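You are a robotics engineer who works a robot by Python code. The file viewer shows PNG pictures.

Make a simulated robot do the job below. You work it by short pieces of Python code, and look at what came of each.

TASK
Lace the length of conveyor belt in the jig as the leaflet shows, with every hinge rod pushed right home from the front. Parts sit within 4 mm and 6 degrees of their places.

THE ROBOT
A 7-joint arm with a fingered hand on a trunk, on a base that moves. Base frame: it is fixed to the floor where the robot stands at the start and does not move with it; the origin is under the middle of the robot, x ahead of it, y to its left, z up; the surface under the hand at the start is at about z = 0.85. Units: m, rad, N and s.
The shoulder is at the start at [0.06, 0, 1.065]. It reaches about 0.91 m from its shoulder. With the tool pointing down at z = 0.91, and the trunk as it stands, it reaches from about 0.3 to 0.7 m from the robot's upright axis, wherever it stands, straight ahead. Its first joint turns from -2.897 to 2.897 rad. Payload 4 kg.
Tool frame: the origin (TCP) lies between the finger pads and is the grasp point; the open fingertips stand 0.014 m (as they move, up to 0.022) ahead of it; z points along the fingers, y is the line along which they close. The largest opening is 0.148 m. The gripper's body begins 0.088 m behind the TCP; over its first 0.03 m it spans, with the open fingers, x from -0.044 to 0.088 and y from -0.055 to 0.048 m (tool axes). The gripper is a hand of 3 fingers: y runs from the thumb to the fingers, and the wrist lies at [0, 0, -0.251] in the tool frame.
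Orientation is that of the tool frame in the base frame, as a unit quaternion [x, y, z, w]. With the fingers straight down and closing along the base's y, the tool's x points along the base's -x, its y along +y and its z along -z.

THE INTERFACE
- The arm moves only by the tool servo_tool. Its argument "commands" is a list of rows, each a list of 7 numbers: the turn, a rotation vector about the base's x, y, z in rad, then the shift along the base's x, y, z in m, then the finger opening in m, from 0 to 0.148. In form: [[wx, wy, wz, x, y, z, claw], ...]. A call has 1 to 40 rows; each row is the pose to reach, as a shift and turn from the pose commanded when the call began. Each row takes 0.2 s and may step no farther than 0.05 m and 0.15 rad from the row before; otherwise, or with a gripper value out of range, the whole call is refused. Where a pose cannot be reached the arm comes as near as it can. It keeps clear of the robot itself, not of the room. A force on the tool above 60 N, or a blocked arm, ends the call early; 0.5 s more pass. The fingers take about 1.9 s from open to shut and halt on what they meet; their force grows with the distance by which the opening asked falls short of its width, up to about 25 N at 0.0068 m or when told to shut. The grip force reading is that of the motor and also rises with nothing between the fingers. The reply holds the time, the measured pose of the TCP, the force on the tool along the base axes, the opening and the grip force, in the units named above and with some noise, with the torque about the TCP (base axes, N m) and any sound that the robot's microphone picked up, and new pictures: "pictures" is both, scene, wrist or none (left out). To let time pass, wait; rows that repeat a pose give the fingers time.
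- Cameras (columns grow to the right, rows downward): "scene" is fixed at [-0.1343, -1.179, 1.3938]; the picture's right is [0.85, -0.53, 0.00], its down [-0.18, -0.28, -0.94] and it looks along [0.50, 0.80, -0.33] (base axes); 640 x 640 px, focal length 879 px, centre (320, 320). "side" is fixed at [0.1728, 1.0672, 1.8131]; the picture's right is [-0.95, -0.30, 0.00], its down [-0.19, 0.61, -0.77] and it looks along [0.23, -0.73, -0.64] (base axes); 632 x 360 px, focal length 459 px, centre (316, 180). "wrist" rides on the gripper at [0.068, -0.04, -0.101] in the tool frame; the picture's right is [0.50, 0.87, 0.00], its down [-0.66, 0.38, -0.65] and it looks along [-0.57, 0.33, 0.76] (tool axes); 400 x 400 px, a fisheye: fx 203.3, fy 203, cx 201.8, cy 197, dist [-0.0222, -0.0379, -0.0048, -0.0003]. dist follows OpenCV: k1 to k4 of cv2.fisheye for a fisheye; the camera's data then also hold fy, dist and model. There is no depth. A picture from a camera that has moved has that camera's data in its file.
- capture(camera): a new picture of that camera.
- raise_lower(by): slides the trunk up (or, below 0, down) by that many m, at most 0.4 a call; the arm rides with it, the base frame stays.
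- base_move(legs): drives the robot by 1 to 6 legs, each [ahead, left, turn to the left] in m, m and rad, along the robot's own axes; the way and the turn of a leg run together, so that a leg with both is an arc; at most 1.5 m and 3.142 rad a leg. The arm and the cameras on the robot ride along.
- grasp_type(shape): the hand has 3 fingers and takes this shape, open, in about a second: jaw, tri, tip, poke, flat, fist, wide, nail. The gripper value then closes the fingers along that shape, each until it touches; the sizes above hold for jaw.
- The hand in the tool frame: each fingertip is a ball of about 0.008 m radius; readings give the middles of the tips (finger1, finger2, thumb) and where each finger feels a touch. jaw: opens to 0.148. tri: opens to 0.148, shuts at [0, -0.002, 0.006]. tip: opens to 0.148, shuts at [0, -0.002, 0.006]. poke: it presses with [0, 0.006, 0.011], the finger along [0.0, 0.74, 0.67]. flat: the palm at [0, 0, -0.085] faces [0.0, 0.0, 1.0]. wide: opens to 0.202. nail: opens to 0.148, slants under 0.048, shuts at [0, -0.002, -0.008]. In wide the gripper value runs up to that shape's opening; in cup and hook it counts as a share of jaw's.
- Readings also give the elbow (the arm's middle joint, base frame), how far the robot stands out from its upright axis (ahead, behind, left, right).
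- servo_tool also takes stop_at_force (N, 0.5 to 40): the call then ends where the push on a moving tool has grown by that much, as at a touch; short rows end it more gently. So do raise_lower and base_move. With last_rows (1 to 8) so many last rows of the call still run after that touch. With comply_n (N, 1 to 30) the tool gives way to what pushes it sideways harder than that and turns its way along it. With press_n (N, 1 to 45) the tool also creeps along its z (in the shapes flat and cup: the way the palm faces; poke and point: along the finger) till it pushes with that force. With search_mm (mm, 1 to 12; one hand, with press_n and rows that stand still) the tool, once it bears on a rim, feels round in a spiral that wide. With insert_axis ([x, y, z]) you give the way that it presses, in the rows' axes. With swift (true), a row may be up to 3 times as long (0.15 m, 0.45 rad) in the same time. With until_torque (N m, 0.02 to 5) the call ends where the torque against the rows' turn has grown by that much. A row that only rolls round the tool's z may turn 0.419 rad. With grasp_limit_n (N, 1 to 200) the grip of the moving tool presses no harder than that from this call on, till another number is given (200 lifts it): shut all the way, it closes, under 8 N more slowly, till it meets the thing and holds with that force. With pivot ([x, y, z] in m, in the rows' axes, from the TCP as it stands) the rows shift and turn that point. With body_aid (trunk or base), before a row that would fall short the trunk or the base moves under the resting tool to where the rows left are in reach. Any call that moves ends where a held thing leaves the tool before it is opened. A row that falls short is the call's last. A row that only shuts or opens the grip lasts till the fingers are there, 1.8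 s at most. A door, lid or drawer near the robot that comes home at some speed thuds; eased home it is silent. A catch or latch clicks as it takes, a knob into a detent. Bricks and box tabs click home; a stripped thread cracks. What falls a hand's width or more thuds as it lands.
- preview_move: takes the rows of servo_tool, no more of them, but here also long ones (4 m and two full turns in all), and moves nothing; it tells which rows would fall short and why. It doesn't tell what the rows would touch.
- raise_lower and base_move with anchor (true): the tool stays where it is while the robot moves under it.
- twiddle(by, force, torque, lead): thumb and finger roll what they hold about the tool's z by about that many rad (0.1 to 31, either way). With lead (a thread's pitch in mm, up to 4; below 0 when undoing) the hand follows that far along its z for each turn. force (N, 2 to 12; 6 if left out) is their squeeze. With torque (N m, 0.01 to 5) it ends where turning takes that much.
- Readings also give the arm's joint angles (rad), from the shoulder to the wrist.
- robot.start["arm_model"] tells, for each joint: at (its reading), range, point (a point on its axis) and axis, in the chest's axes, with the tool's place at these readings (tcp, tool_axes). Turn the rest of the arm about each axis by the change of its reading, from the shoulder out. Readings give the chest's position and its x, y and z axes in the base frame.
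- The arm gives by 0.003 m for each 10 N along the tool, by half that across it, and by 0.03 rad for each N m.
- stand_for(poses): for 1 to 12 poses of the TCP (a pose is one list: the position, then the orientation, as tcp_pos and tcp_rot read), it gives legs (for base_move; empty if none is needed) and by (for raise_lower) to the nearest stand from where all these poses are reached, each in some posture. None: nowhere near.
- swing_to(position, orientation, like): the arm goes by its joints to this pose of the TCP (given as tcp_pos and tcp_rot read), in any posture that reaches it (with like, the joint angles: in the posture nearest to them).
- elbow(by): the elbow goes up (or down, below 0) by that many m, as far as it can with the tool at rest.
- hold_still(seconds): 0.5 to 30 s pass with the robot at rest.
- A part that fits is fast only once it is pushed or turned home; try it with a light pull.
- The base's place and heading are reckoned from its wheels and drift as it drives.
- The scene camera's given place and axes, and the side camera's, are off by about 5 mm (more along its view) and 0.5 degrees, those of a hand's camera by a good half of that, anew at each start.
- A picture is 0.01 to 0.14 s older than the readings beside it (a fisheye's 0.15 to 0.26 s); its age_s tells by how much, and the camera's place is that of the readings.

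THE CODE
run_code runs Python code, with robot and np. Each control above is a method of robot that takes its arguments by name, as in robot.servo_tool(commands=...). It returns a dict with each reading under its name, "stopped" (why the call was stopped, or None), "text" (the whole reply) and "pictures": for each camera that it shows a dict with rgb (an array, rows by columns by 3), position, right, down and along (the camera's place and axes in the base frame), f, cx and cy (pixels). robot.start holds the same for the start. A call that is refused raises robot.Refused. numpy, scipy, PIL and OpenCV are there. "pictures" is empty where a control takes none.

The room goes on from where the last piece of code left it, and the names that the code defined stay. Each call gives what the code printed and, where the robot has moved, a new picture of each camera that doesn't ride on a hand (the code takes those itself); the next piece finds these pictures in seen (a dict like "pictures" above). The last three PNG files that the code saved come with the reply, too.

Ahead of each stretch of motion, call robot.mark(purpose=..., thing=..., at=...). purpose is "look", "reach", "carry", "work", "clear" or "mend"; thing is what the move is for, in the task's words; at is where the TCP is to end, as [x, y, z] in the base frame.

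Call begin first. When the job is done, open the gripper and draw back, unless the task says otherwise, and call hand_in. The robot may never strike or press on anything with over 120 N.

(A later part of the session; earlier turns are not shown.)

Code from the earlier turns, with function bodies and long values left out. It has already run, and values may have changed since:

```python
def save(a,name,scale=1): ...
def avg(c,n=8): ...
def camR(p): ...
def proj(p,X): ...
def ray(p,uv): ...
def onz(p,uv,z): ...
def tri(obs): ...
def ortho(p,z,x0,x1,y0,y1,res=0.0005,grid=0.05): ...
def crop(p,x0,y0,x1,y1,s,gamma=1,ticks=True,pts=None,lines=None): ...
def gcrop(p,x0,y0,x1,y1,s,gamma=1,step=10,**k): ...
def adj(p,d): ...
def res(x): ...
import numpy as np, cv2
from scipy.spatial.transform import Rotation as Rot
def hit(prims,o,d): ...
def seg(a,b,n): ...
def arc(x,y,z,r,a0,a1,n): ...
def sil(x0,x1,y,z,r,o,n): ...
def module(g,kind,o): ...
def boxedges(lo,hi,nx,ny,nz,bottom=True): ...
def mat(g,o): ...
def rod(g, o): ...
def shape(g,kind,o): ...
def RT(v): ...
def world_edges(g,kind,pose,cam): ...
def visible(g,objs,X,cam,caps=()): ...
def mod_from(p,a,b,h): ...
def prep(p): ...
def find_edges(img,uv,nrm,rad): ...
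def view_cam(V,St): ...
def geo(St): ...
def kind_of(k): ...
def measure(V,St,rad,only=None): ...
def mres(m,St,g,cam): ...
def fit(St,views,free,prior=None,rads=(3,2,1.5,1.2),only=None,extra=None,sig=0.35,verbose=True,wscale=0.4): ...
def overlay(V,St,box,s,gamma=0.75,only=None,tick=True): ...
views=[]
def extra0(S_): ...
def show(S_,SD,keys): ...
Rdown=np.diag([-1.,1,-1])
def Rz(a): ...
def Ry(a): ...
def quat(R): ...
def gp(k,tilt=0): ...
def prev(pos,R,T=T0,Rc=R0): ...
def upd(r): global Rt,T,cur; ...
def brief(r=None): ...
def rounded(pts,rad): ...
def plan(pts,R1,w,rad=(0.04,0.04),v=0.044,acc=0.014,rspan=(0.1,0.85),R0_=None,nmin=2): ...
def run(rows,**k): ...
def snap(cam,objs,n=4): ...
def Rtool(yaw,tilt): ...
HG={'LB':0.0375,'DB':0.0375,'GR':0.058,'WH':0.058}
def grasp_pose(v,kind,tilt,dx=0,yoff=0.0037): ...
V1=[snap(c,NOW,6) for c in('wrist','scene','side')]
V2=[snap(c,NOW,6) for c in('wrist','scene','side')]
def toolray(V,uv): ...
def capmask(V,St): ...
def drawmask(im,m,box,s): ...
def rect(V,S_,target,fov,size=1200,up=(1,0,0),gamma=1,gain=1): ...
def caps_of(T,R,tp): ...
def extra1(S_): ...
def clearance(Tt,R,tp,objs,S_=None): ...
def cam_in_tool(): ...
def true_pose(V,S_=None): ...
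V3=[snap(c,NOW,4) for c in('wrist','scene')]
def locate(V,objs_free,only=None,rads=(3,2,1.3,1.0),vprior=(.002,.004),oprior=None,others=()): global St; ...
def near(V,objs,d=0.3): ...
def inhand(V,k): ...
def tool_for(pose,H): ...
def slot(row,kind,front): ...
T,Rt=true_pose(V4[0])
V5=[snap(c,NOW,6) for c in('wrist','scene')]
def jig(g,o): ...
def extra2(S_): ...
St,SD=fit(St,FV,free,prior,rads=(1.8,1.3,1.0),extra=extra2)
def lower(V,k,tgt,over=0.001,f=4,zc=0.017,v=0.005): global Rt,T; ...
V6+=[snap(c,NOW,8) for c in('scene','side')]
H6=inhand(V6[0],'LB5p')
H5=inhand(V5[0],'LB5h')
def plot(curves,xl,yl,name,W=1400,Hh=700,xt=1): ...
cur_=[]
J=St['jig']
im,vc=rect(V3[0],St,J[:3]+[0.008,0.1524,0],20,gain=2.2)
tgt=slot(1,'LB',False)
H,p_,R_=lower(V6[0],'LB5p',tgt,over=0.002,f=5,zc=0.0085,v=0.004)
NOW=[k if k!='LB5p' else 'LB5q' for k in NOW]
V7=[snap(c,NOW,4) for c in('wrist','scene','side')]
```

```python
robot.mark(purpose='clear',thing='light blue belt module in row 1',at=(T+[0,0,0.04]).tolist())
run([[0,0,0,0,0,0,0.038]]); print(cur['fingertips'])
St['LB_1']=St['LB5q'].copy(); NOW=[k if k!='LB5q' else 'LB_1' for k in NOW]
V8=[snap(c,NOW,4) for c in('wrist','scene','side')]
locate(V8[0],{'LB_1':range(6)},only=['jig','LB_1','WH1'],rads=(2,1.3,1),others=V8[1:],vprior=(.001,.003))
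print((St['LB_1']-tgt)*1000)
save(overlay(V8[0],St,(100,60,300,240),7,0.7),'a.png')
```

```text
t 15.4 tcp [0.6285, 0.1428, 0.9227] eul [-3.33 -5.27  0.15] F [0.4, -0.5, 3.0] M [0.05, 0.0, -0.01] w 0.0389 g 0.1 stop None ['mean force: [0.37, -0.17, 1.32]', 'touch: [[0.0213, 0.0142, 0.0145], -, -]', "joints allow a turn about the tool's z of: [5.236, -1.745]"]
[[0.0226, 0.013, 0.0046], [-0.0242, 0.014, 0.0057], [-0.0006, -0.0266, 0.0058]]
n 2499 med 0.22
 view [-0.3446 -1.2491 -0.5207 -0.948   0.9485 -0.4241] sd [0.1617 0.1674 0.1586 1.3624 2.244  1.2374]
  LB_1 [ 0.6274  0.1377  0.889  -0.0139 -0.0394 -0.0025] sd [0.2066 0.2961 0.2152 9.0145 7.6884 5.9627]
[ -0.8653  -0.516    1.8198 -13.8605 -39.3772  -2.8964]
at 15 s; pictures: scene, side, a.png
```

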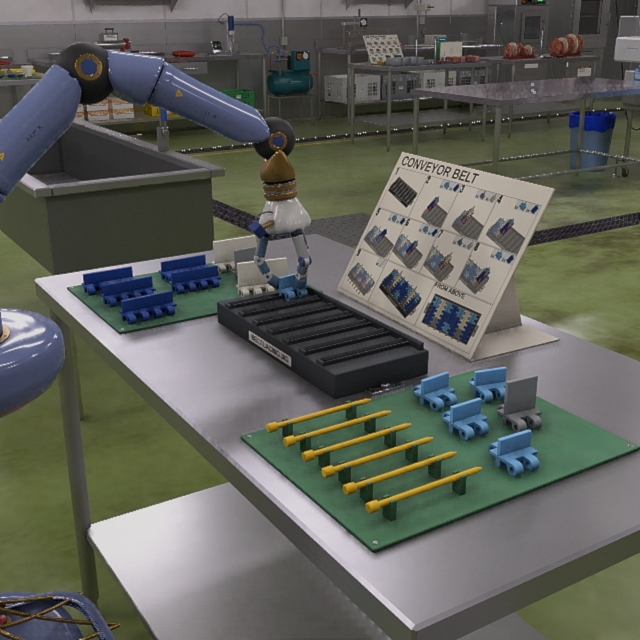

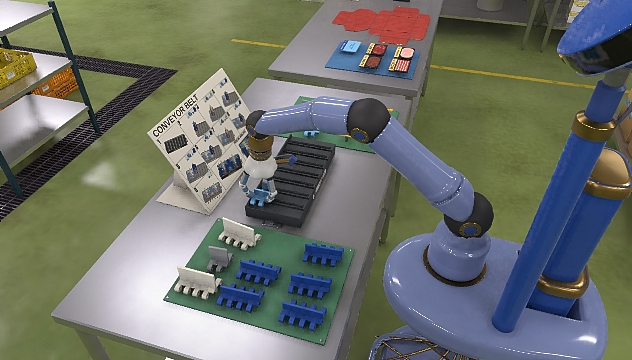

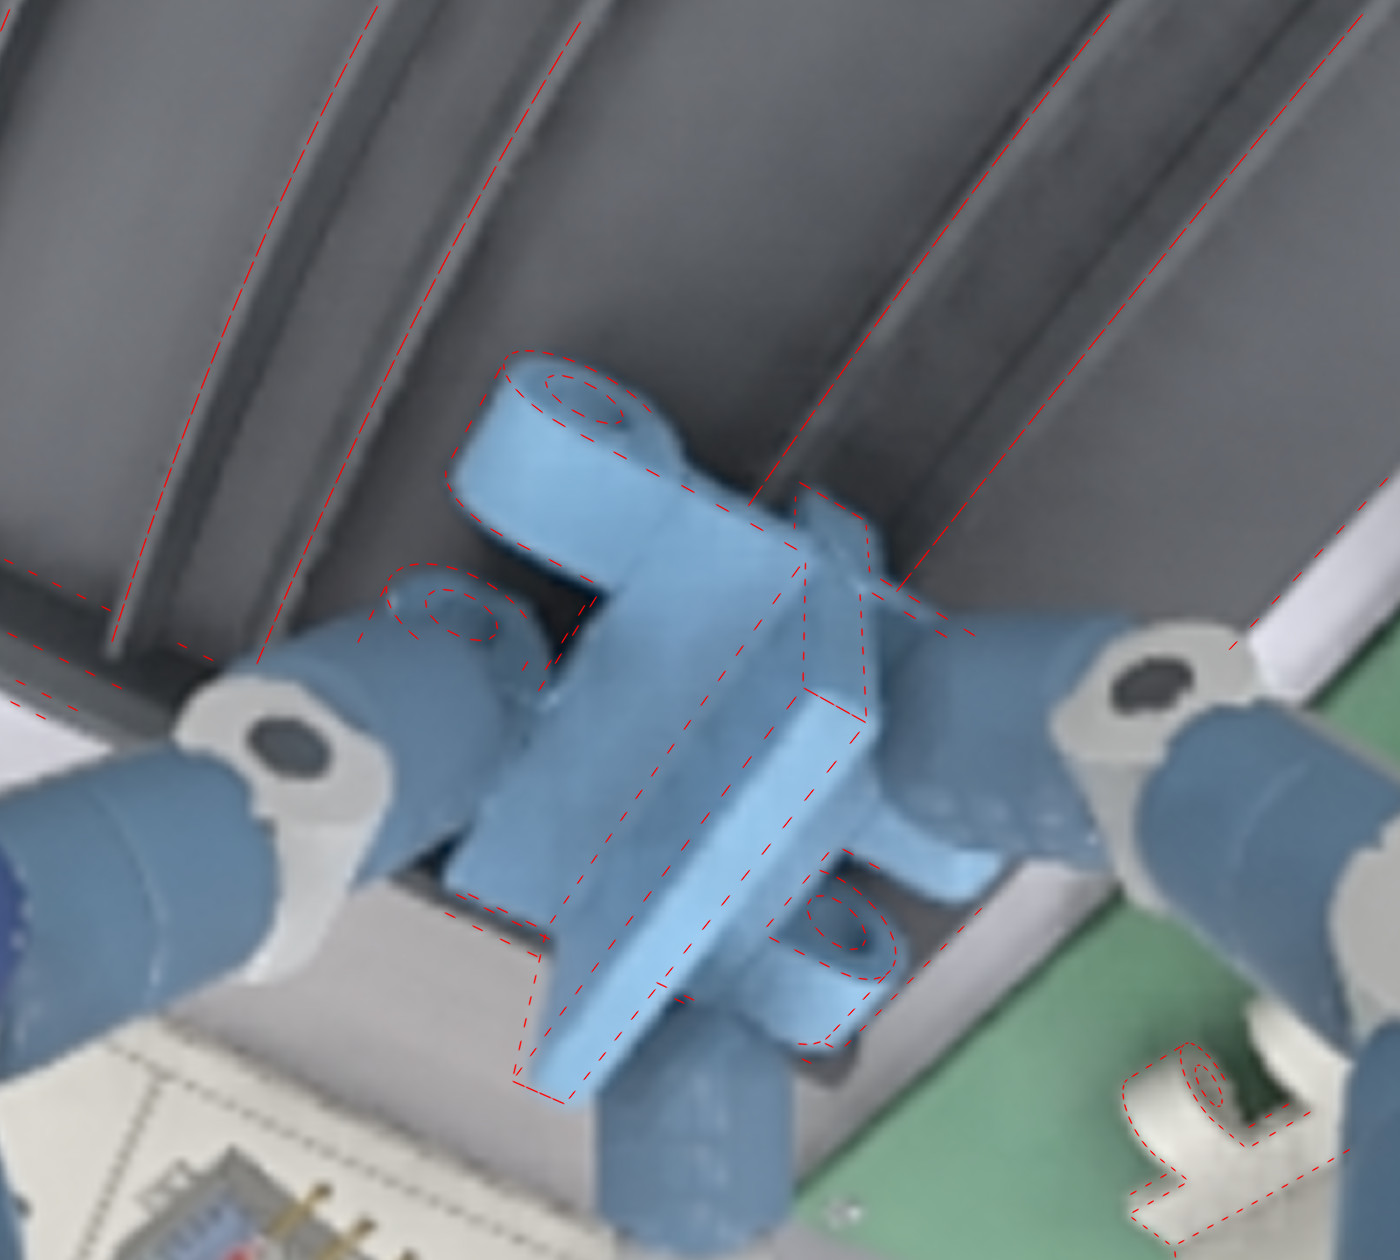

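```python
HG.update(LB=0.0392,DB=0.0392,GR=0.056,WH=0.056)
WOP=0.036
def tips_for(w):
    R=0.008+w/2; return np.array([[.866*R,.5*R,.006],[-.866*R,.5*R,.006],[0,-R,.006]])
def path_clear(rows,objs,skip=0):
    out={}
    for row in rows[skip:]:
        R=Rot.from_rotvec(row[:3]).as_matrix()@Rt
        for k,d in clearance(T+row[3:6],R,tips_for(max(row[6],0.008)),objs).items(): out[k]=min(out.get(k,99),d)
    return out
def approach(k,tilt,label,zt,dx=0,up=0.034):
    g_,R_=grasp_pose(St[k],k[:2],tilt,dx=dx,yoff=0.003); hv=g_+[0,0,0.030]
    rows=plan([np.r_[T[:2],zt],np.r_[hv[:2],zt],hv],R_,WOP,rad=[(zt-T[2]-up*.7,0.05),(0.06,max(zt-hv[2]-0.004,0.001))],v=0.042,acc=0.010,rspan=(0.15,0.85))
    cl=path_clear(rows,NOW,1); print(len(rows),'rows; clear',cl)
    assert min(list(cl.values())+[9])>1.0
    robot.mark(purpose='reach',thing=label,at=g_.tolist())
    run(rows)
    return look_part(k)
def look_part(k,rads=(4,2.5,1.5,1)):
    V=[snap(c,NOW,4) for c in('wrist',)]; old=St[k].copy()
    locate(V[0],{k:[0,1,5]},only=near(V[0],NOW,0.22),rads=rads,vprior=(.0012,.003))
    print('moved',(St[k]-old)[[0,1,5]]*1000,'quality',quality(V[0],k))
    save(overlay(V[0],St,(60,20,340,280),3.5),'a.png'); return V[0]
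def quality(V,k):
    m=measure(V,St,2.0,[k])[0]; r=mres(m,St,geo(St),view_cam(V,St)); return len(r),round(float(np.median(np.abs(r))),2),round(float(np.mean(np.abs(r)<0.6)),2)
T,Rt=true_pose(V8[0])
St['LB_1']=slot(1,'LB',False)+[0,0,0.001,0,0,0]
Vh=approach('DB5',0,'dark blue belt module for row 1',0.985)
```

```text
15 rows; clear {'LB_1': 5.8}
t 18.9 tcp [0.5533, 0.4684, 0.9241] eul [-0.   -0.11  1.49] F [-0.2, -0.4, 0.4] M [0.0, 0.01, -0.01] w 0.036 g 0.1 stop None ["joints allow a turn about the tool's z of: [4.712, -2.443]"]
n 1437 med 0.214
 view [-0.3608 -0.2353  0.0475  0.6537 -0.9397 -0.03  ] sd [0.0932 0.0885 0.1079 1.2616 0.9804 0.5084]
  DB5 [0.5538 0.4638 0.8538 0.     0.     0.0331] sd [0.0987 0.0885 1.9174]
moved [-0.0008 -0.0563 -0.3884] quality (415, 0.24, 0.84)
at 19 s; pictures: scene, side, a.png
```

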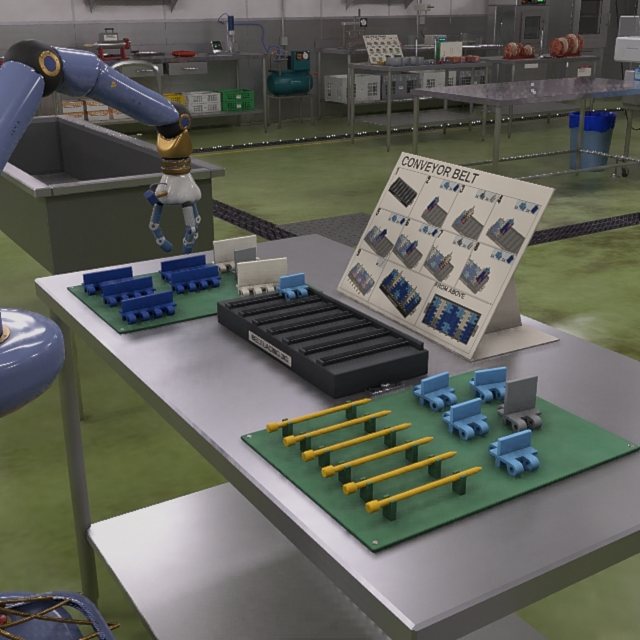

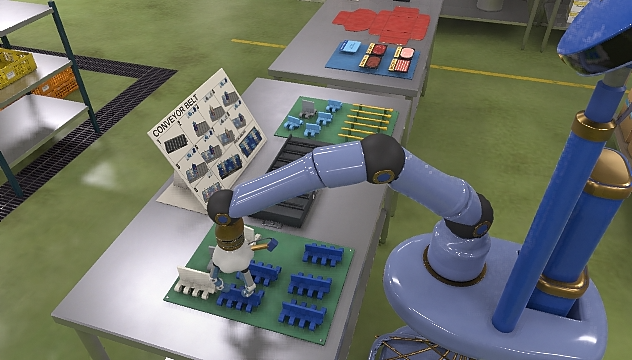

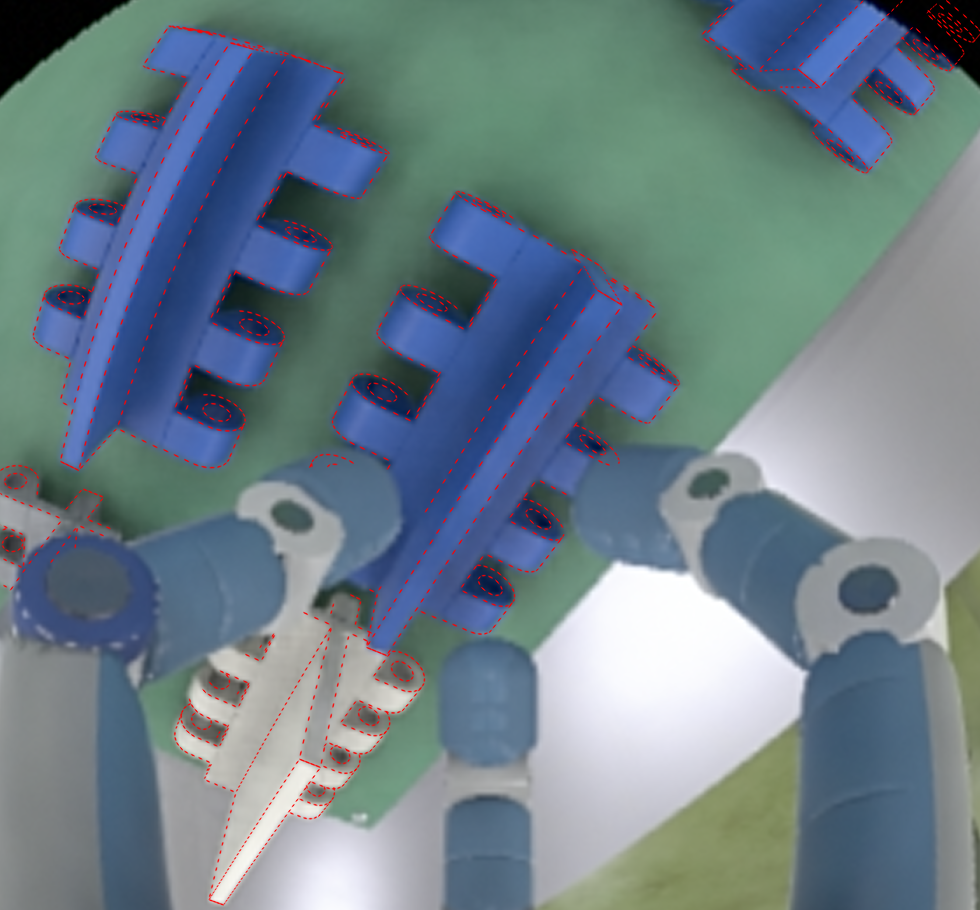

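```python
WG=0.004
def rename(a,b,pose):
    global NOW
    St[b]=np.array(pose,float); NOW=[k if k!=a else b for k in NOW]
def held_pose(H): return np.r_[T+Rt@H[0],Rot.from_matrix(Rt@H[1]).as_rotvec()]
def pick(V,k,tilt,dx=0):
    global T,Rt
    g_,R_=grasp_pose(St[k],k[:2],tilt,dx=dx,yoff=0.003); T,Rt=true_pose(V)
    rows=plan([np.r_[g_[:2],(T[2]+g_[2])/2],g_],R_,WOP,rad=(0.008,0.008),v=0.012,acc=0.007,rspan=(0,0.6))
    run(rows); run([[0,0,0,0,0,0,WG]]); print(cur['fingertips'])
    Ro,t=RT(St[k]); return (t-g_)@R_,R_.T@Ro
def carry(k,H,tgt,label,zfoot,off=(0,0,0.022),up=0.03):
    p_,R_=tool_for(tgt,H); hv=p_+off; zt=zfoot+p_[2]-tgt[2]
    rows=plan([np.r_[T[:2],zt],np.r_[hv[:2],zt],hv],R_,WG,rad=[(zt-T[2]-up,0.035),(0.035,max(zt-hv[2]-0.004,0.001))],v=0.038,acc=0.009,rspan=(0.22,0.85))
    cl=load_clear(rows,k,H); print(len(rows),'rows; load clear',cl)
    assert min(list(cl.values())+[9])>1.0
    robot.mark(purpose='carry',thing=label,at=p_.tolist())
    run(rows); print(cur['fingertips'])
    rename(k,k+'h',held_pose(H)); return look_held(k+'h',tgt)
def sdist(q,kind,g):
    d=np.full(len(q),9.)
    for p in shape(g,kind,np.array([0,0,1.]))[0]:
        if p[0]=='b': lo,hi=np.array(p[1]),np.array(p[2])
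        else: lo,hi=np.array([p[1],p[3]-p[5],p[4]-p[5]]),np.array([p[2],p[3]+p[5],p[4]+p[5]])
        d=np.minimum(d,np.linalg.norm(np.maximum(np.maximum(lo-q,q-hi),0),axis=1))
    return d
def load_clear(rows,k,H):
    g=geo(St); X=np.concatenate([e[0] for e in shape(g,kind_of(k),np.array([0,0,1.]))[1]])[::3]; out={}
    rr=np.array([[0]*7]+rows); rr=np.concatenate([rr[1:],(rr[1:]+rr[:-1])/2])
    for row in rr:
        R=Rot.from_rotvec(row[:3]).as_matrix()@Rt; W_=(X@H[1].T+H[0])@R.T+T+row[3:6]
        for o in NOW:
            if o==k or (o!='jig' and np.linalg.norm(St[o][:2]-W_[0,:2])>0.2): continue
            Ro,t=RT(St[o]); d=sdist((W_-t)@Ro,kind_of(o),g).min()
            if d<0.012: out[o]=min(out.get(o,99),round(d*1000,1))
    return out
def injig(k): return '_' in k
def look_held(k,tgt,rads=(4,2.5,1.5,1),cams=('wrist','scene','side'),box=(40,20,360,260)):
    V=[snap(c,NOW,4) for c in cams]
    nb=[o for o in NOW if injig(o) and o!=k and abs(St[o][1]-tgt[1])<0.06 and not o.startswith('rod')]
    only=['jig',k]+[o for o in NOW if injig(o) and abs(St[o][1]-tgt[1])<0.16]
    locate(V[0],{k:range(6)},only=only,rads=rads[:-1],vprior=(.0012,.003),oprior={k:(St[k].copy(),[.003]*3+[.03]*3)})
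    fr={k:range(6)}; fr.update({o:[0,1,5] for o in nb})
    locate(V[0],fr,only=only,rads=(1.5,rads[-1]),vprior=(.0012,.003),others=V[1:],oprior={o:(St[o].copy(),[.001]*3+[.01]*3) for o in nb})
    print('off target',((St[k]-tgt)*1000).round(1),'quality',quality(V[0],k))
    for o in nb: print('  ',o,((St[o]-SLOT[o])*1000).round(1))
    save(overlay(V[0],St,box,3.5,0.7),'a.png'); return V
SLOT={'LB_1':slot(1,'LB',False)}
H=pick(Vh,'DB5',0)
tgt=slot(1,'DB',True)
Vc=carry('DB5',H,tgt,'dark blue belt module to the front of row 1',0.94,off=(-0.004,0,0.020),up=0.04)
```

```text
t 20.2 tcp [0.5528, 0.4674, 0.8939] eul [0.23 0.23 1.83] F [0.6, 0.8, -0.2] M [0.0, 0.03, -0.04] w 0.036 g 0.0 stop None ["joints allow a turn about the tool's z of: [4.712, -2.443]"]
t 21.7 tcp [0.5529, 0.4675, 0.894] eul [0.12 0.23 2.06] F [-0.2, -0.5, 0.5] M [0.0, -0.03, -0.01] w 0.0091 g 15.2 stop None ['mean force: [-0.26, -0.07, 0.02]', 'touch: [[0.0043, 0.0008, 0.0045], [-0.0062, 0.0006, 0.0036], [0.0003, -0.0064, 0.0052]]', "joints allow a turn about the tool's z of: [4.712, -2.443]"]
[[0.0065, 0.0058, 0.0036], [-0.0076, 0.0061, 0.0039], [-0.0007, -0.0127, 0.0063]]
16 rows; load clear {'LB_1': np.float64(5.1)}
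t 25.4 tcp [0.5481, 0.1409, 0.9437] eul [ 0.    0.   -0.11] F [0.0, -0.2, -1.2] M [-0.02, -0.01, -0.02] w 0.0072 g 12.9 stop None ['touch: [[0.0053, 0.0004, 0.0044], [-0.0063, -0.0008, 0.0055], [0.0003, -0.0068, 0.0054]]', "joints allow a turn about the tool's z of: [5.585, -1.92]"]
[[0.0062, 0.0043, 0.0043], [-0.0067, 0.0043, 0.0043], [-0.0007, -0.0127, 0.0063]]
n 770 med 0.261
 view [-0.8513  0.2426  0.4786  5.1747 -3.9537  0.3242] sd [0.1456 0.1168 0.1908 1.4866 1.7283 0.9398]
  DB5h [ 0.5508  0.1397  0.9004 -0.0453 -0.0677 -0.0216] sd [0.2418 0.315  0.5981 7.3515 8.6071 3.7582]
n 2643 med 0.263
 view [-0.8049  0.3708  0.3491  3.4791 -2.7963  0.6931] sd [0.1418 0.1203 0.193  1.5222 1.6815 1.0356]
  DB5h [ 0.5508  0.1396  0.9003 -0.0503 -0.0628 -0.0229] sd [0.1691 0.2578 0.2342 6.8405 5.2302 3.4975]
  LB_1 [0.6272 0.1385 0.8882 0.     0.     0.0019] sd [0.1963 0.1772 5.2753]
off target [ -1.2   1.4  13.1 -50.3 -62.8 -23.3] quality (196, 0.67, 0.46)
   LB_1 [-1.   0.3  1.   0.   0.   1.6]
at 25 s; pictures: scene, side, a.png
```

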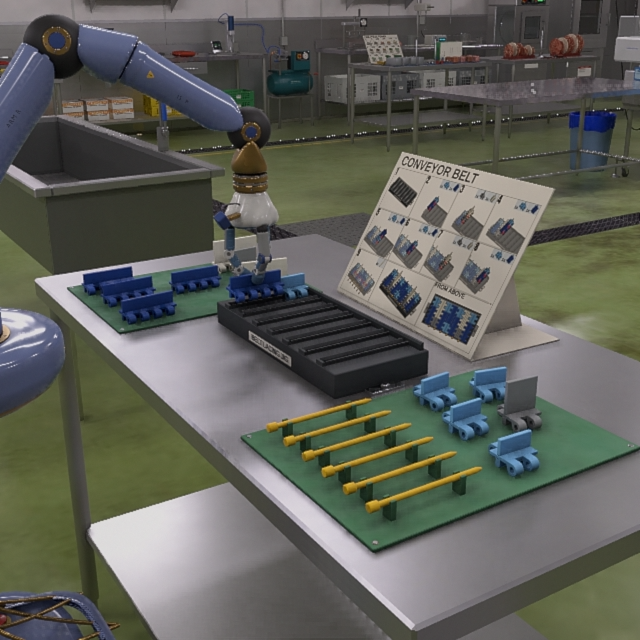

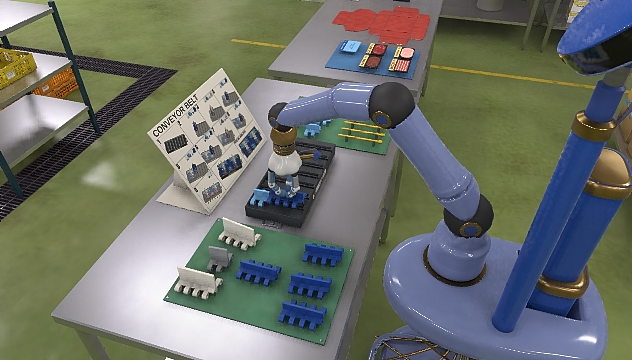

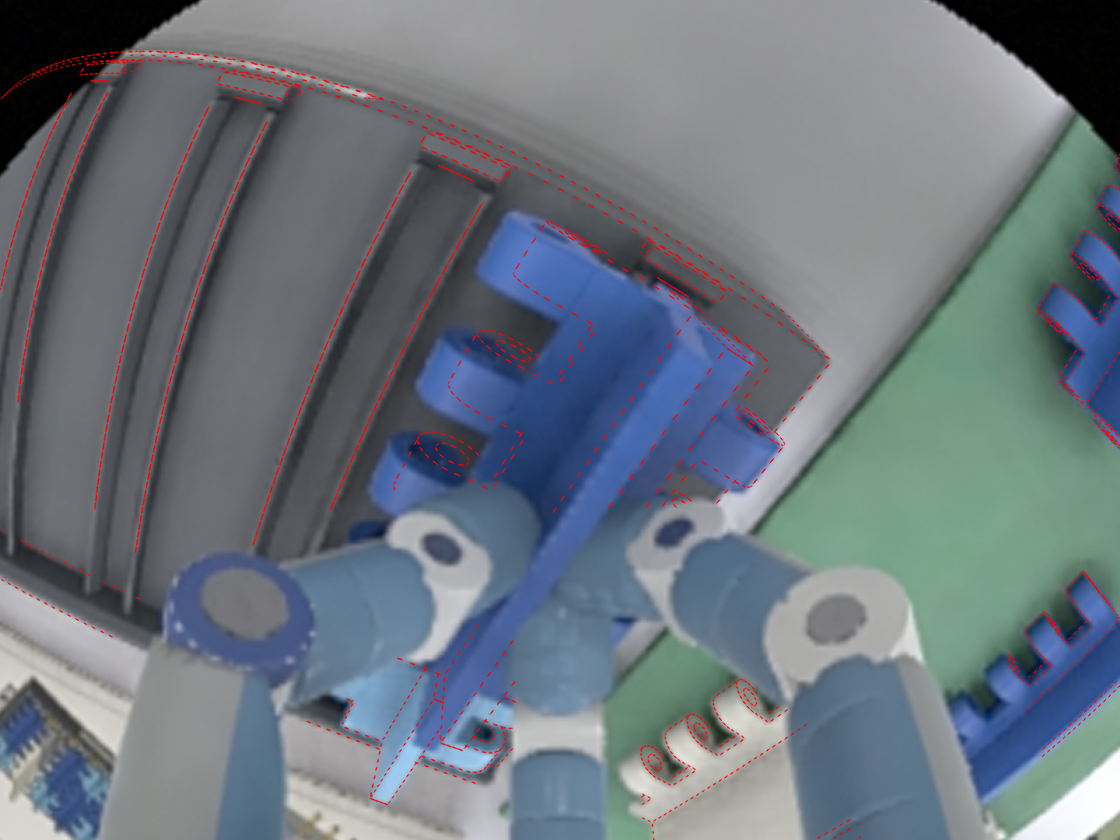

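```python
def multistart(V,k,H,cands,rads=(4,2.5,1.5)):
    global St
    Tt,R=true_pose(V); best=[]
    piv=np.array([0,-0.003,0.005])
    for rv,dp in cands:
        Q=Rot.from_rotvec(rv).as_matrix(); p=piv+Q@(H[0]-piv)+dp
        S_=dict(St); S_[k]=np.r_[Tt+R@p,Rot.from_matrix(R@Q@H[1]).as_rotvec()]
        try: S_,_=fit(S_,[V],{k:range(6)},{k:(S_[k].copy(),[.004]*3+[.05]*3)},rads=rads,only=[k],verbose=False)
        except Exception as e: continue
        m=measure(V,S_,1.5,[k])[0]; r=mres(m,S_,geo(S_),view_cam(V,S_)); best.append((float(np.sum(m['w']*np.exp(-(r/0.5)**2))),S_[k]))
    best.sort(key=lambda b:-b[0]); print([round(b[0]) for b in best]); St[k]=best[0][1]
multistart(Vc[0],'DB5h',H,[([r_,0,0],[0,0,dz]) for r_ in(-.3,-.2,-.1,0,.1,.2,.3) for dz in(0,)])
locate(Vc[0],{'DB5h':range(6)},only=['jig','DB5h','LB_1'],rads=(1.5,1),vprior=(.0012,.003),others=Vc[1:])
print(((St['DB5h']-tgt)*1000).round(1),quality(Vc[0],'DB5h')); Hn=inhand(Vc[0],'DB5h'); print(Hn[0],Rot.from_matrix(Hn[1]@Rdown).as_euler('xyz',degrees=True))
save(overlay(Vc[0],St,(120,60,300,260),6,0.7),'a.png')
save(overlay(Vc[1],St,(205,235,325,315),9,0.7,only=['DB5h']),'b.png')
```

```text
[174, 149, 78, 77, 64, 63, 56]
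n 2900 med 0.239
 view [-0.9763  0.3446  0.0792  2.9508 -4.7241  0.9063] sd [0.12   0.1128 0.1643 1.4334 1.5041 0.9225]
  DB5h [0.5494 0.1352 0.9057 0.0321 0.0175 0.0158] sd [0.1279 0.1477 0.1577 4.198  3.4369 2.0603]
[-2.7 -2.9 18.5 32.1 17.5 15.4] (302, 0.31, 0.8)
[-0.0011 -0.0045  0.0381] [-1.6814  1.2704 -0.9964]
at 25 s; pictures: a.png, b.png
```

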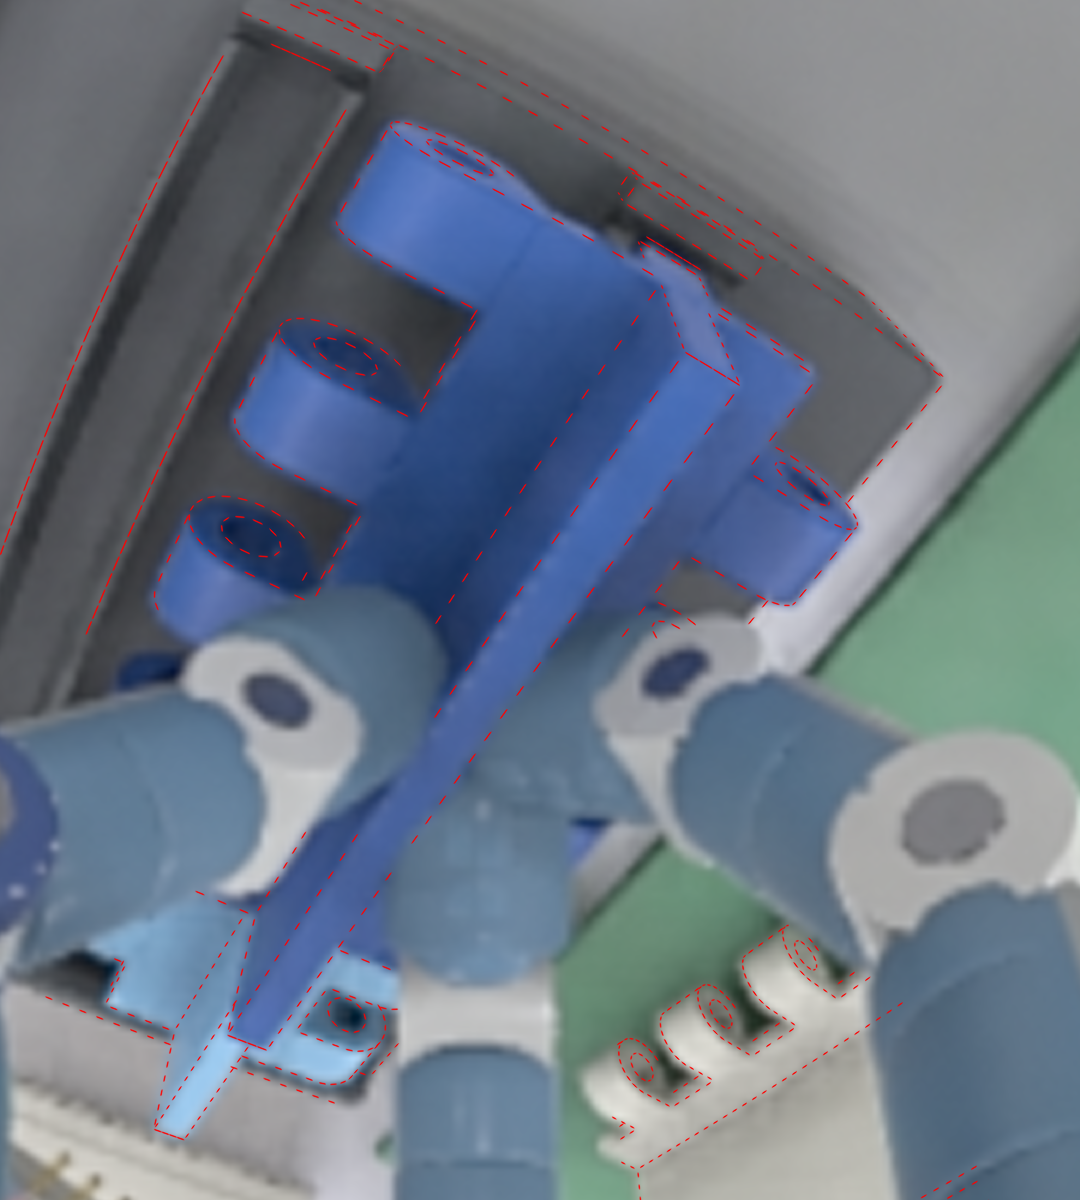

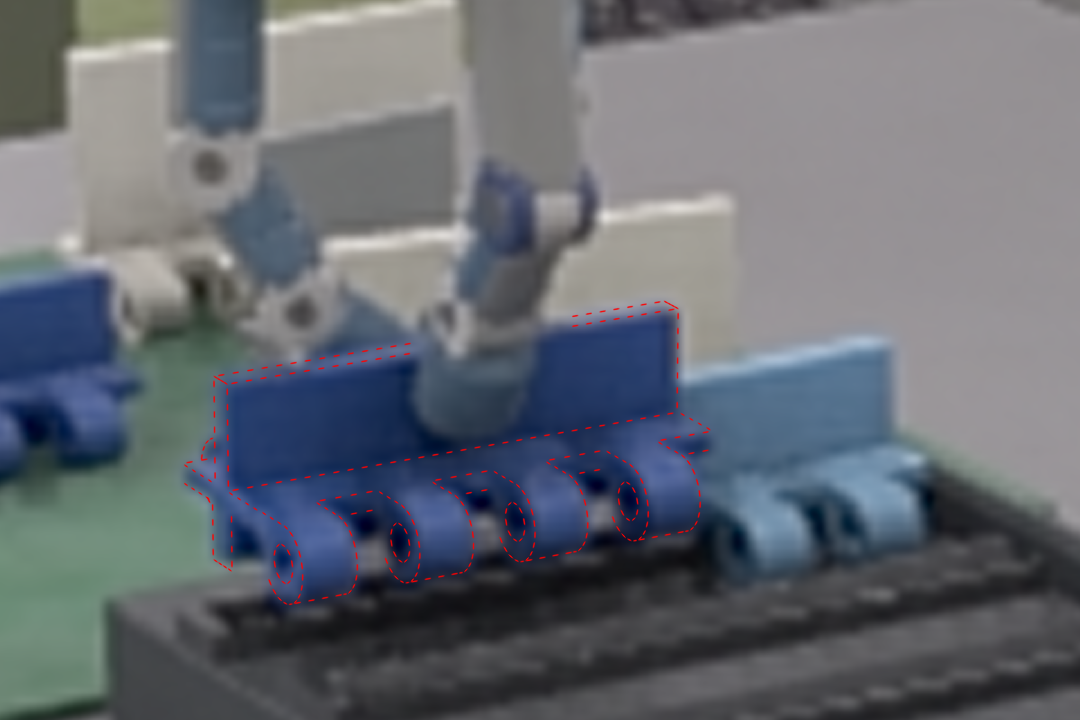

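```python
def lower(V,k,tgt,way,over=0.0015,f=5,v=0.005,rend=None):
    """way: offsets (x,y,z) from the seat, passed in turn"""
    global T,Rt
    H=inhand(V,k); p_,R_=tool_for(tgt,H); T,Rt=true_pose(V)
    print('in hand',H[0],Rot.from_matrix(H[1]@Rdown).as_euler('xyz',degrees=True).round(1),'shift',((p_-T)*1000).round(1),'turn',Rot.from_matrix(R_@Rt.T).as_rotvec())
    pts=[p_+np.array(w) for w in way]+[p_-[0,0,over]]
    L1=np.linalg.norm(pts[0]-T); L=L1+sum(np.linalg.norm(b-a) for a,b in zip(pts,pts[1:]))
    rows=plan(pts,R_,WG,rad=(0.001,0.001),v=v,acc=v,rspan=(0,L1/L))
    r=run(rows,stop_at_force=f); print(len(rows),'rows; left',((p_-T)*1000).round(1))
    n=k+'x'; rename(k,n,held_pose(H)); return n
ZS=0.0008   # seated modules read this much high in my model
tgt=slot(1,'DB',True)+[0,0,ZS,0,0,0]
k=lower(Vc[0],'DB5h',tgt,[(0.0006,0,0.013),(0,0,0.007)],v=0.004)
Vs=look_held(k,tgt,rads=(2.5,1.5,1))
```

```text
in hand [-0.0011 -0.0045  0.0381] [-1.7  1.3 -1. ] shift [  2.1   4.2 -17.9] turn [-0.0321 -0.0175 -0.0154]
t 27.3 tcp [0.551, 0.144, 0.9271] eul [-1.6  -1.04 -0.44] F [1.6, -0.4, 1.0] M [0.02, -0.03, 0.02] w 0.0079 g 13.8 stop None ['touch: [[0.0047, 0.0, 0.0044], [-0.0062, 0.0003, 0.005], [0.0, -0.0074, 0.0061]]', "joints allow a turn about the tool's z of: [5.411, -2.094]"]
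7 rows; left [-0.8 -0.2 -1.1]
n 924 med 0.263
 view [-0.4805 -0.6421 -0.9728  2.708  -3.2102  0.971 ] sd [0.1083 0.0891 0.1554 1.3304 1.5625 0.8857]
  DB5hx [ 0.5519  0.1383  0.8885  0.0003 -0.0087  0.0017] sd [0.1807 0.141  0.31   4.423  4.9563 2.2911]
n 2923 med 0.249
 view [-0.4141 -0.6665 -0.7959  3.8588 -3.3108  0.6329] sd [0.1081 0.0963 0.1518 1.3881 1.4657 1.0043]
  DB5hx [ 0.552   0.1384  0.8883 -0.0008 -0.006   0.0018] sd [0.1294 0.1478 0.1624 4.2805 3.5577 2.2287]
  LB_1 [0.628  0.1385 0.8882 0.     0.     0.0053] sd [0.1849 0.1502 4.4596]
off target [-0.   0.2  0.3 -0.8 -6.   1.4] quality (296, 0.29, 0.77)
   LB_1 [-0.2  0.3  1.   0.   0.   4.9]
at 27 s; pictures: scene, side, a.png
```

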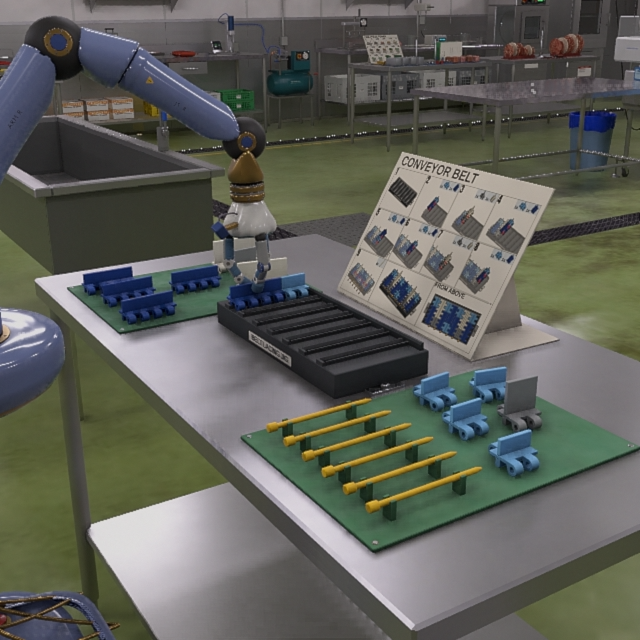

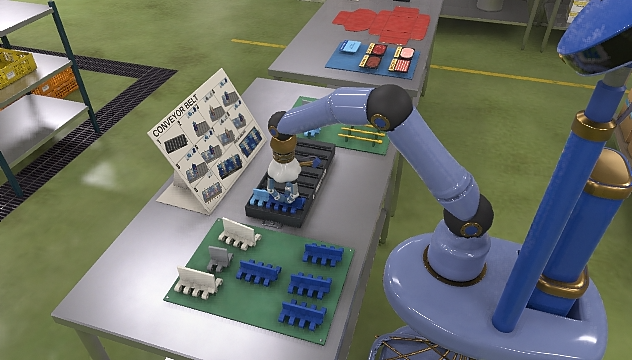

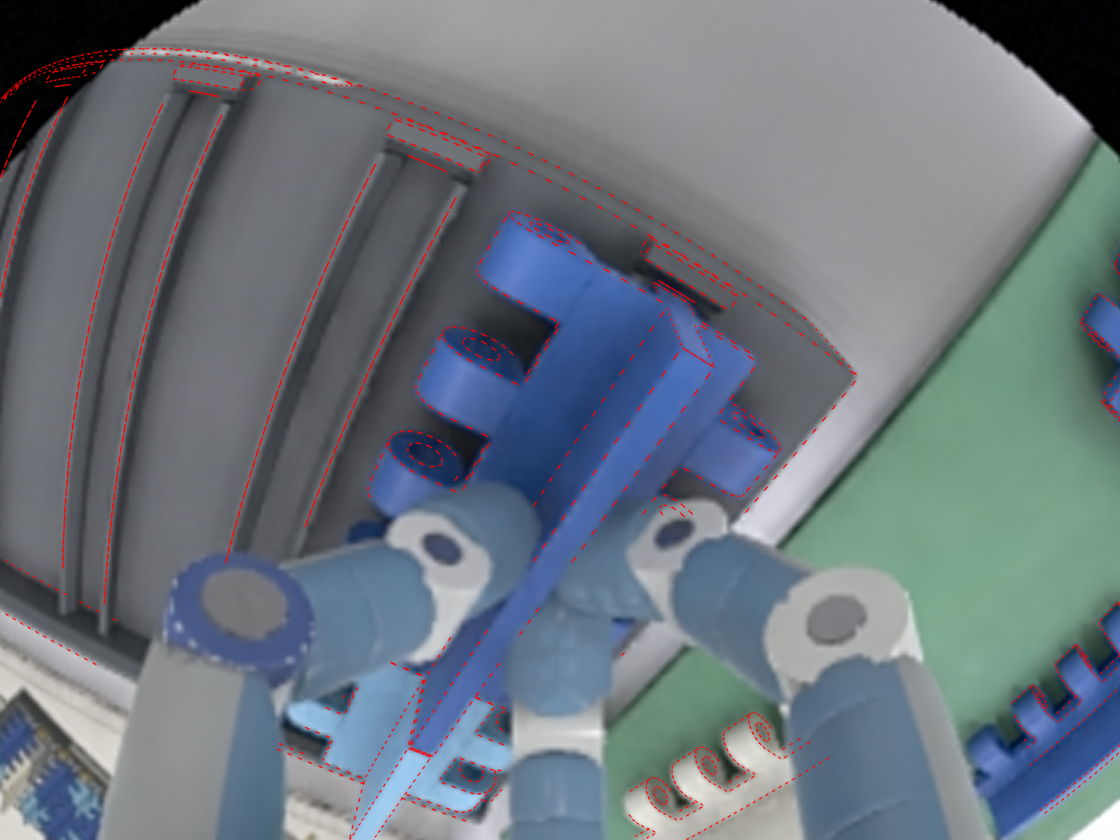

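```python
HG.update(GR=0.048,WH=0.048)
def release(V,k,name,tgt,label):
    global T,Rt
    robot.mark(purpose='clear',thing=label,at=(T+[0,0,0.05]).tolist())
    T0_,R0_=true_pose(V)
    run([[0,0,0,0,0,0,WOP]])
    p=St[k].copy(); p[2]=tgt[2]; p[3:5]=0; rename(k,name,p); SLOT[name]=tgt.copy(); T,Rt=T0_,R0_
St['LB_1'][2]=St['jig'][2]+ZS; SLOT['LB_1'][2]=St['LB_1'][2]
release(Vs[0],k,'DB_1',tgt,'dark blue belt module in row 1')
Vh=approach('WH2',14,'white flight module for row 2',0.985)
```

```text
t 28.7 tcp [0.5496, 0.1437, 0.9246] eul [-1.6  -1.04 -0.44] F [0.2, 0.7, -0.9] M [0.0, 0.04, 0.01] w 0.0362 g 0.0 stop None ['mean force: [0.24, 0.21, 1.04]', "joints allow a turn about the tool's z of: [5.411, -2.094]"]
15 rows; clear {'DB_1': 10.7, 'WH2': 3.7}
t 32.3 tcp [0.6713, 0.4627, 0.9297] eul [ -0.37 -13.44  -0.76] F [-0.7, 0.7, -0.1] M [0.03, 0.01, 0.04] w 0.036 g 0.1 stop None ["joints allow a turn about the tool's z of: [4.538, -1.92]"]
n 696 med 0.208
 view [-0.1918 -1.0732 -1.5265  2.4343  0.9942  1.8391] sd [0.2036 0.1385 0.1982 1.4113 1.8381 1.6579]
  WH2 [ 0.6722  0.4593  0.8538  0.      0.     -0.0058] sd [0.1821 0.1649 2.3601]
moved [-0.152   0.0718 -0.9449] quality (426, 0.25, 0.81)
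at 32 s; pictures: scene, side, a.png
```

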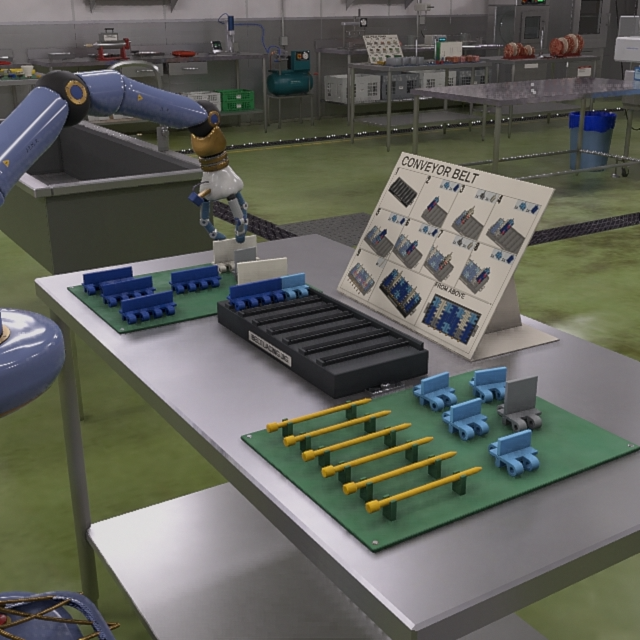

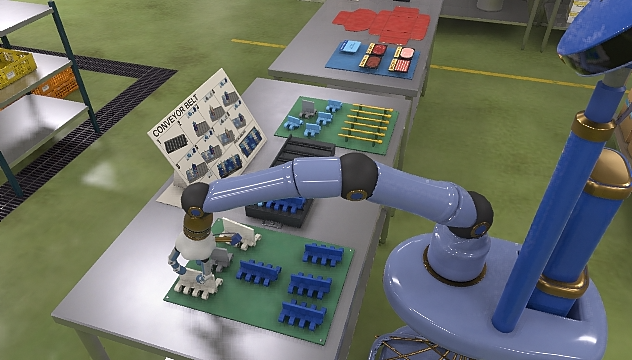

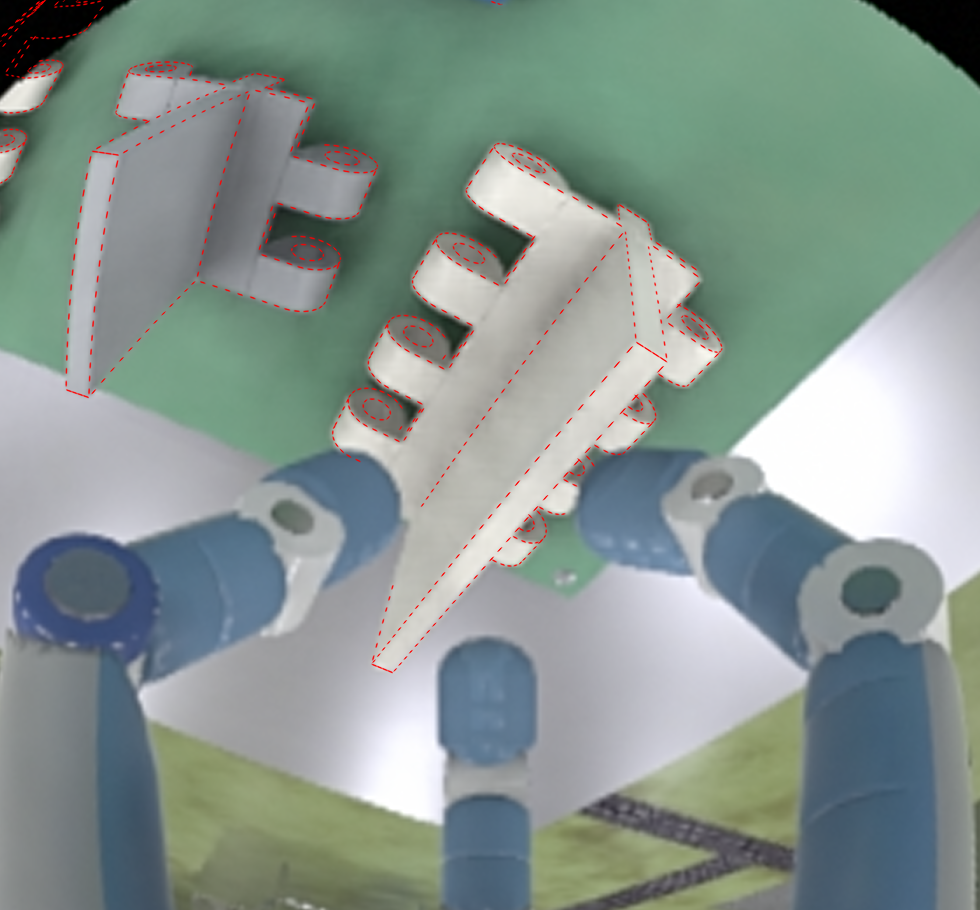

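```python
def approach(k,tilt,label,zt,dx=0,up=0.034):
    g_,R_=grasp_pose(St[k],k[:2],tilt,dx=dx,yoff=YO); hv=g_+[0,0,0.044 if k[:2] in('GR','WH') else 0.028]
    rows=plan([np.r_[T[:2],zt],np.r_[hv[:2],zt],hv],R_,WOP,rad=[(zt-T[2]-up*.7,0.05),(0.06,max(zt-hv[2]-0.004,0.001))],v=0.042,acc=0.010,rspan=(0.15,0.85))
    cl=path_clear(rows,NOW,1); print(len(rows),'rows; clear',cl)
    assert min(list(cl.values())+[9])>1.0
    robot.mark(purpose='reach',thing=label,at=g_.tolist())
    run(rows)
    return look_part(k)
YO=0.0036
def pick(V,k,tilt,dx=0):
    global T,Rt
    g_,R_=grasp_pose(St[k],k[:2],tilt,dx=dx,yoff=YO); T,Rt=true_pose(V)
    rows=plan([np.r_[g_[:2],(T[2]+g_[2])/2],g_],R_,WOP,rad=(0.008,0.008),v=0.014,acc=0.007,rspan=(0,0.6))
    run(rows); run([[0,0,0,0,0,0,WG]]); print(cur['fingertips'])
    Ro,t=RT(St[k]); return (t-g_)@R_,R_.T@Ro
def look_held(k,tgt,H=None,cams=('wrist','scene','side'),box=(40,20,360,260)):
    V=[snap(c,NOW,4) for c in cams]
    nb=[o for o in NOW if injig(o) and o!=k and abs(St[o][1]-tgt[1])<0.06 and not o.startswith('rod')]
    only=['jig',k]+[o for o in NOW if injig(o) and abs(St[o][1]-tgt[1])<0.16]
    locate(V[0],{},only=[o for o in only if o!=k],rads=(3,2,1.3),vprior=(.0012,.003))
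    if H is not None: multistart(V[0],k,H,[([r_,0,0],[dx,dy,0]) for r_,dx,dy in[(0,0,0),(-.06,0,0),(.06,0,0),(0,0,-.002),(0,0,.002),(0,.002,0),(0,-.002,0)]],rads=(3.5,2.2,1.4))
    fr={k:range(6)}; fr.update({o:[0,1,5] for o in nb})
    locate(V[0],fr,only=only,rads=(1.8,1.3,1),vprior=(.0012,.003),others=V[1:],oprior={o:(St[o].copy(),[.0005]*3+[.005]*3) for o in nb})
    print('off target',((St[k]-tgt)*1000).round(1),'quality',quality(V[0],k))
    for o in nb: print('  ',o,((St[o]-SLOT[o])*1000).round(1))
    save(overlay(V[0],St,box,3.5,0.7),'a.png'); return V
def carry(k,H,tgt,label,zfoot,off=(0,0,0.022),up=0.03):
    p_,R_=tool_for(tgt,H); hv=p_+off; zt=zfoot+p_[2]-tgt[2]
    rows=plan([np.r_[T[:2],zt],np.r_[hv[:2],zt],hv],R_,WG,rad=[(zt-T[2]-up,0.035),(0.03,max(zt-hv[2]-0.004,0.001))],v=0.038,acc=0.009,rspan=(0.22,0.85))
    cl=load_clear(rows,k,H); print(len(rows),'rows; load clear',cl)
    assert min(list(cl.values())+[9])>1.0
    robot.mark(purpose='carry',thing=label,at=p_.tolist())
    run(rows); print(cur['fingertips'])
    rename(k,k+'h',held_pose(H)); return look_held(k+'h',tgt,H)
def locate(V,objs_free,only=None,rads=(3,2,1.3,1.0),vprior=(.002,.004),oprior=None,others=()):
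    global St
    St.setdefault(V['id'],np.zeros(6))
    free={V['id']:range(6)}; free.update(objs_free); prior={V['id']:(VOFF,[vprior[0]]*3+[vprior[1]]*3)}
    if oprior: prior.update(oprior)
    St,SD=fit(St,[V]+list(others),free,prior,rads=rads,only=only,verbose=False)
    if objs_free: print(' view',(St[V['id']]*1000).round(1))
    return SD
VOFF=np.zeros(6)
def seat(row,kind,front): return slot(row,kind,front)+[0,0,ZS,0,0,0]
H=pick(Vh,'WH2',14)
tgt=seat(2,'WH',False)
Vc=carry('WH2',H,tgt,'white flight module to the back of row 2',0.95,off=(0,0,0.023),up=0.06)
```

```text
t 33.5 tcp [0.6722, 0.4628, 0.9051] eul [ -0.09 -14.14  -0.22] F [-0.4, -0.2, 0.3] M [0.0, -0.02, 0.02] w 0.036 g 0.1 stop None ["joints allow a turn about the tool's z of: [4.538, -2.094]"]
t 35.4 tcp [0.6723, 0.4632, 0.9048] eul [ -0.09 -14.14  -0.22] F [0.5, -0.8, 0.2] M [0.01, -0.01, 0.04] w 0.01 g 15.4 stop None ['mean force: [-0.12, 0.14, 0.06]', 'touch: [[0.0043, 0.0018, 0.0042], [-0.0029, 0.0003, 0.004], [0.0, -0.0068, 0.0053]]', "joints allow a turn about the tool's z of: [4.538, -2.094]"]
[[0.0052, 0.0052, 0.0032], [-0.006, 0.0046, 0.004], [-0.0001, -0.0117, 0.0055]]
17 rows; load clear {'LB_1': np.float64(7.4), 'DB_1': np.float64(7.6), 'jig': np.float64(10.7)}
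t 39.3 tcp [0.5992, 0.0919, 0.9588] eul [ -0.09 -14.14  -0.22] F [-1.1, -0.5, -0.6] M [-0.01, -0.01, 0.0] w 0.0099 g 15.0 stop None ['touch: [-, -, [-0.0003, -0.007, 0.0048]]', "joints allow a turn about the tool's z of: [5.585, -1.92]"]
[[0.0057, 0.0047, 0.0031], [-0.0057, 0.0056, 0.0029], [-0.0001, -0.0117, 0.0055]]
[235, 233, 232, 232, 112, 77, 67]
 view [-0.5 -1.4 -0.6  2.  -2.   2.1]
off target [-4.   0.5 21.5 43.3  7.5 29.2] quality (355, 0.23, 0.86)
   DB_1 [-0.2 -0.3  0.   0.   0.   2.6]
   LB_1 [-0.1  0.4  0.   0.   0.   5.1]
at 39 s; pictures: scene, side, a.png
```

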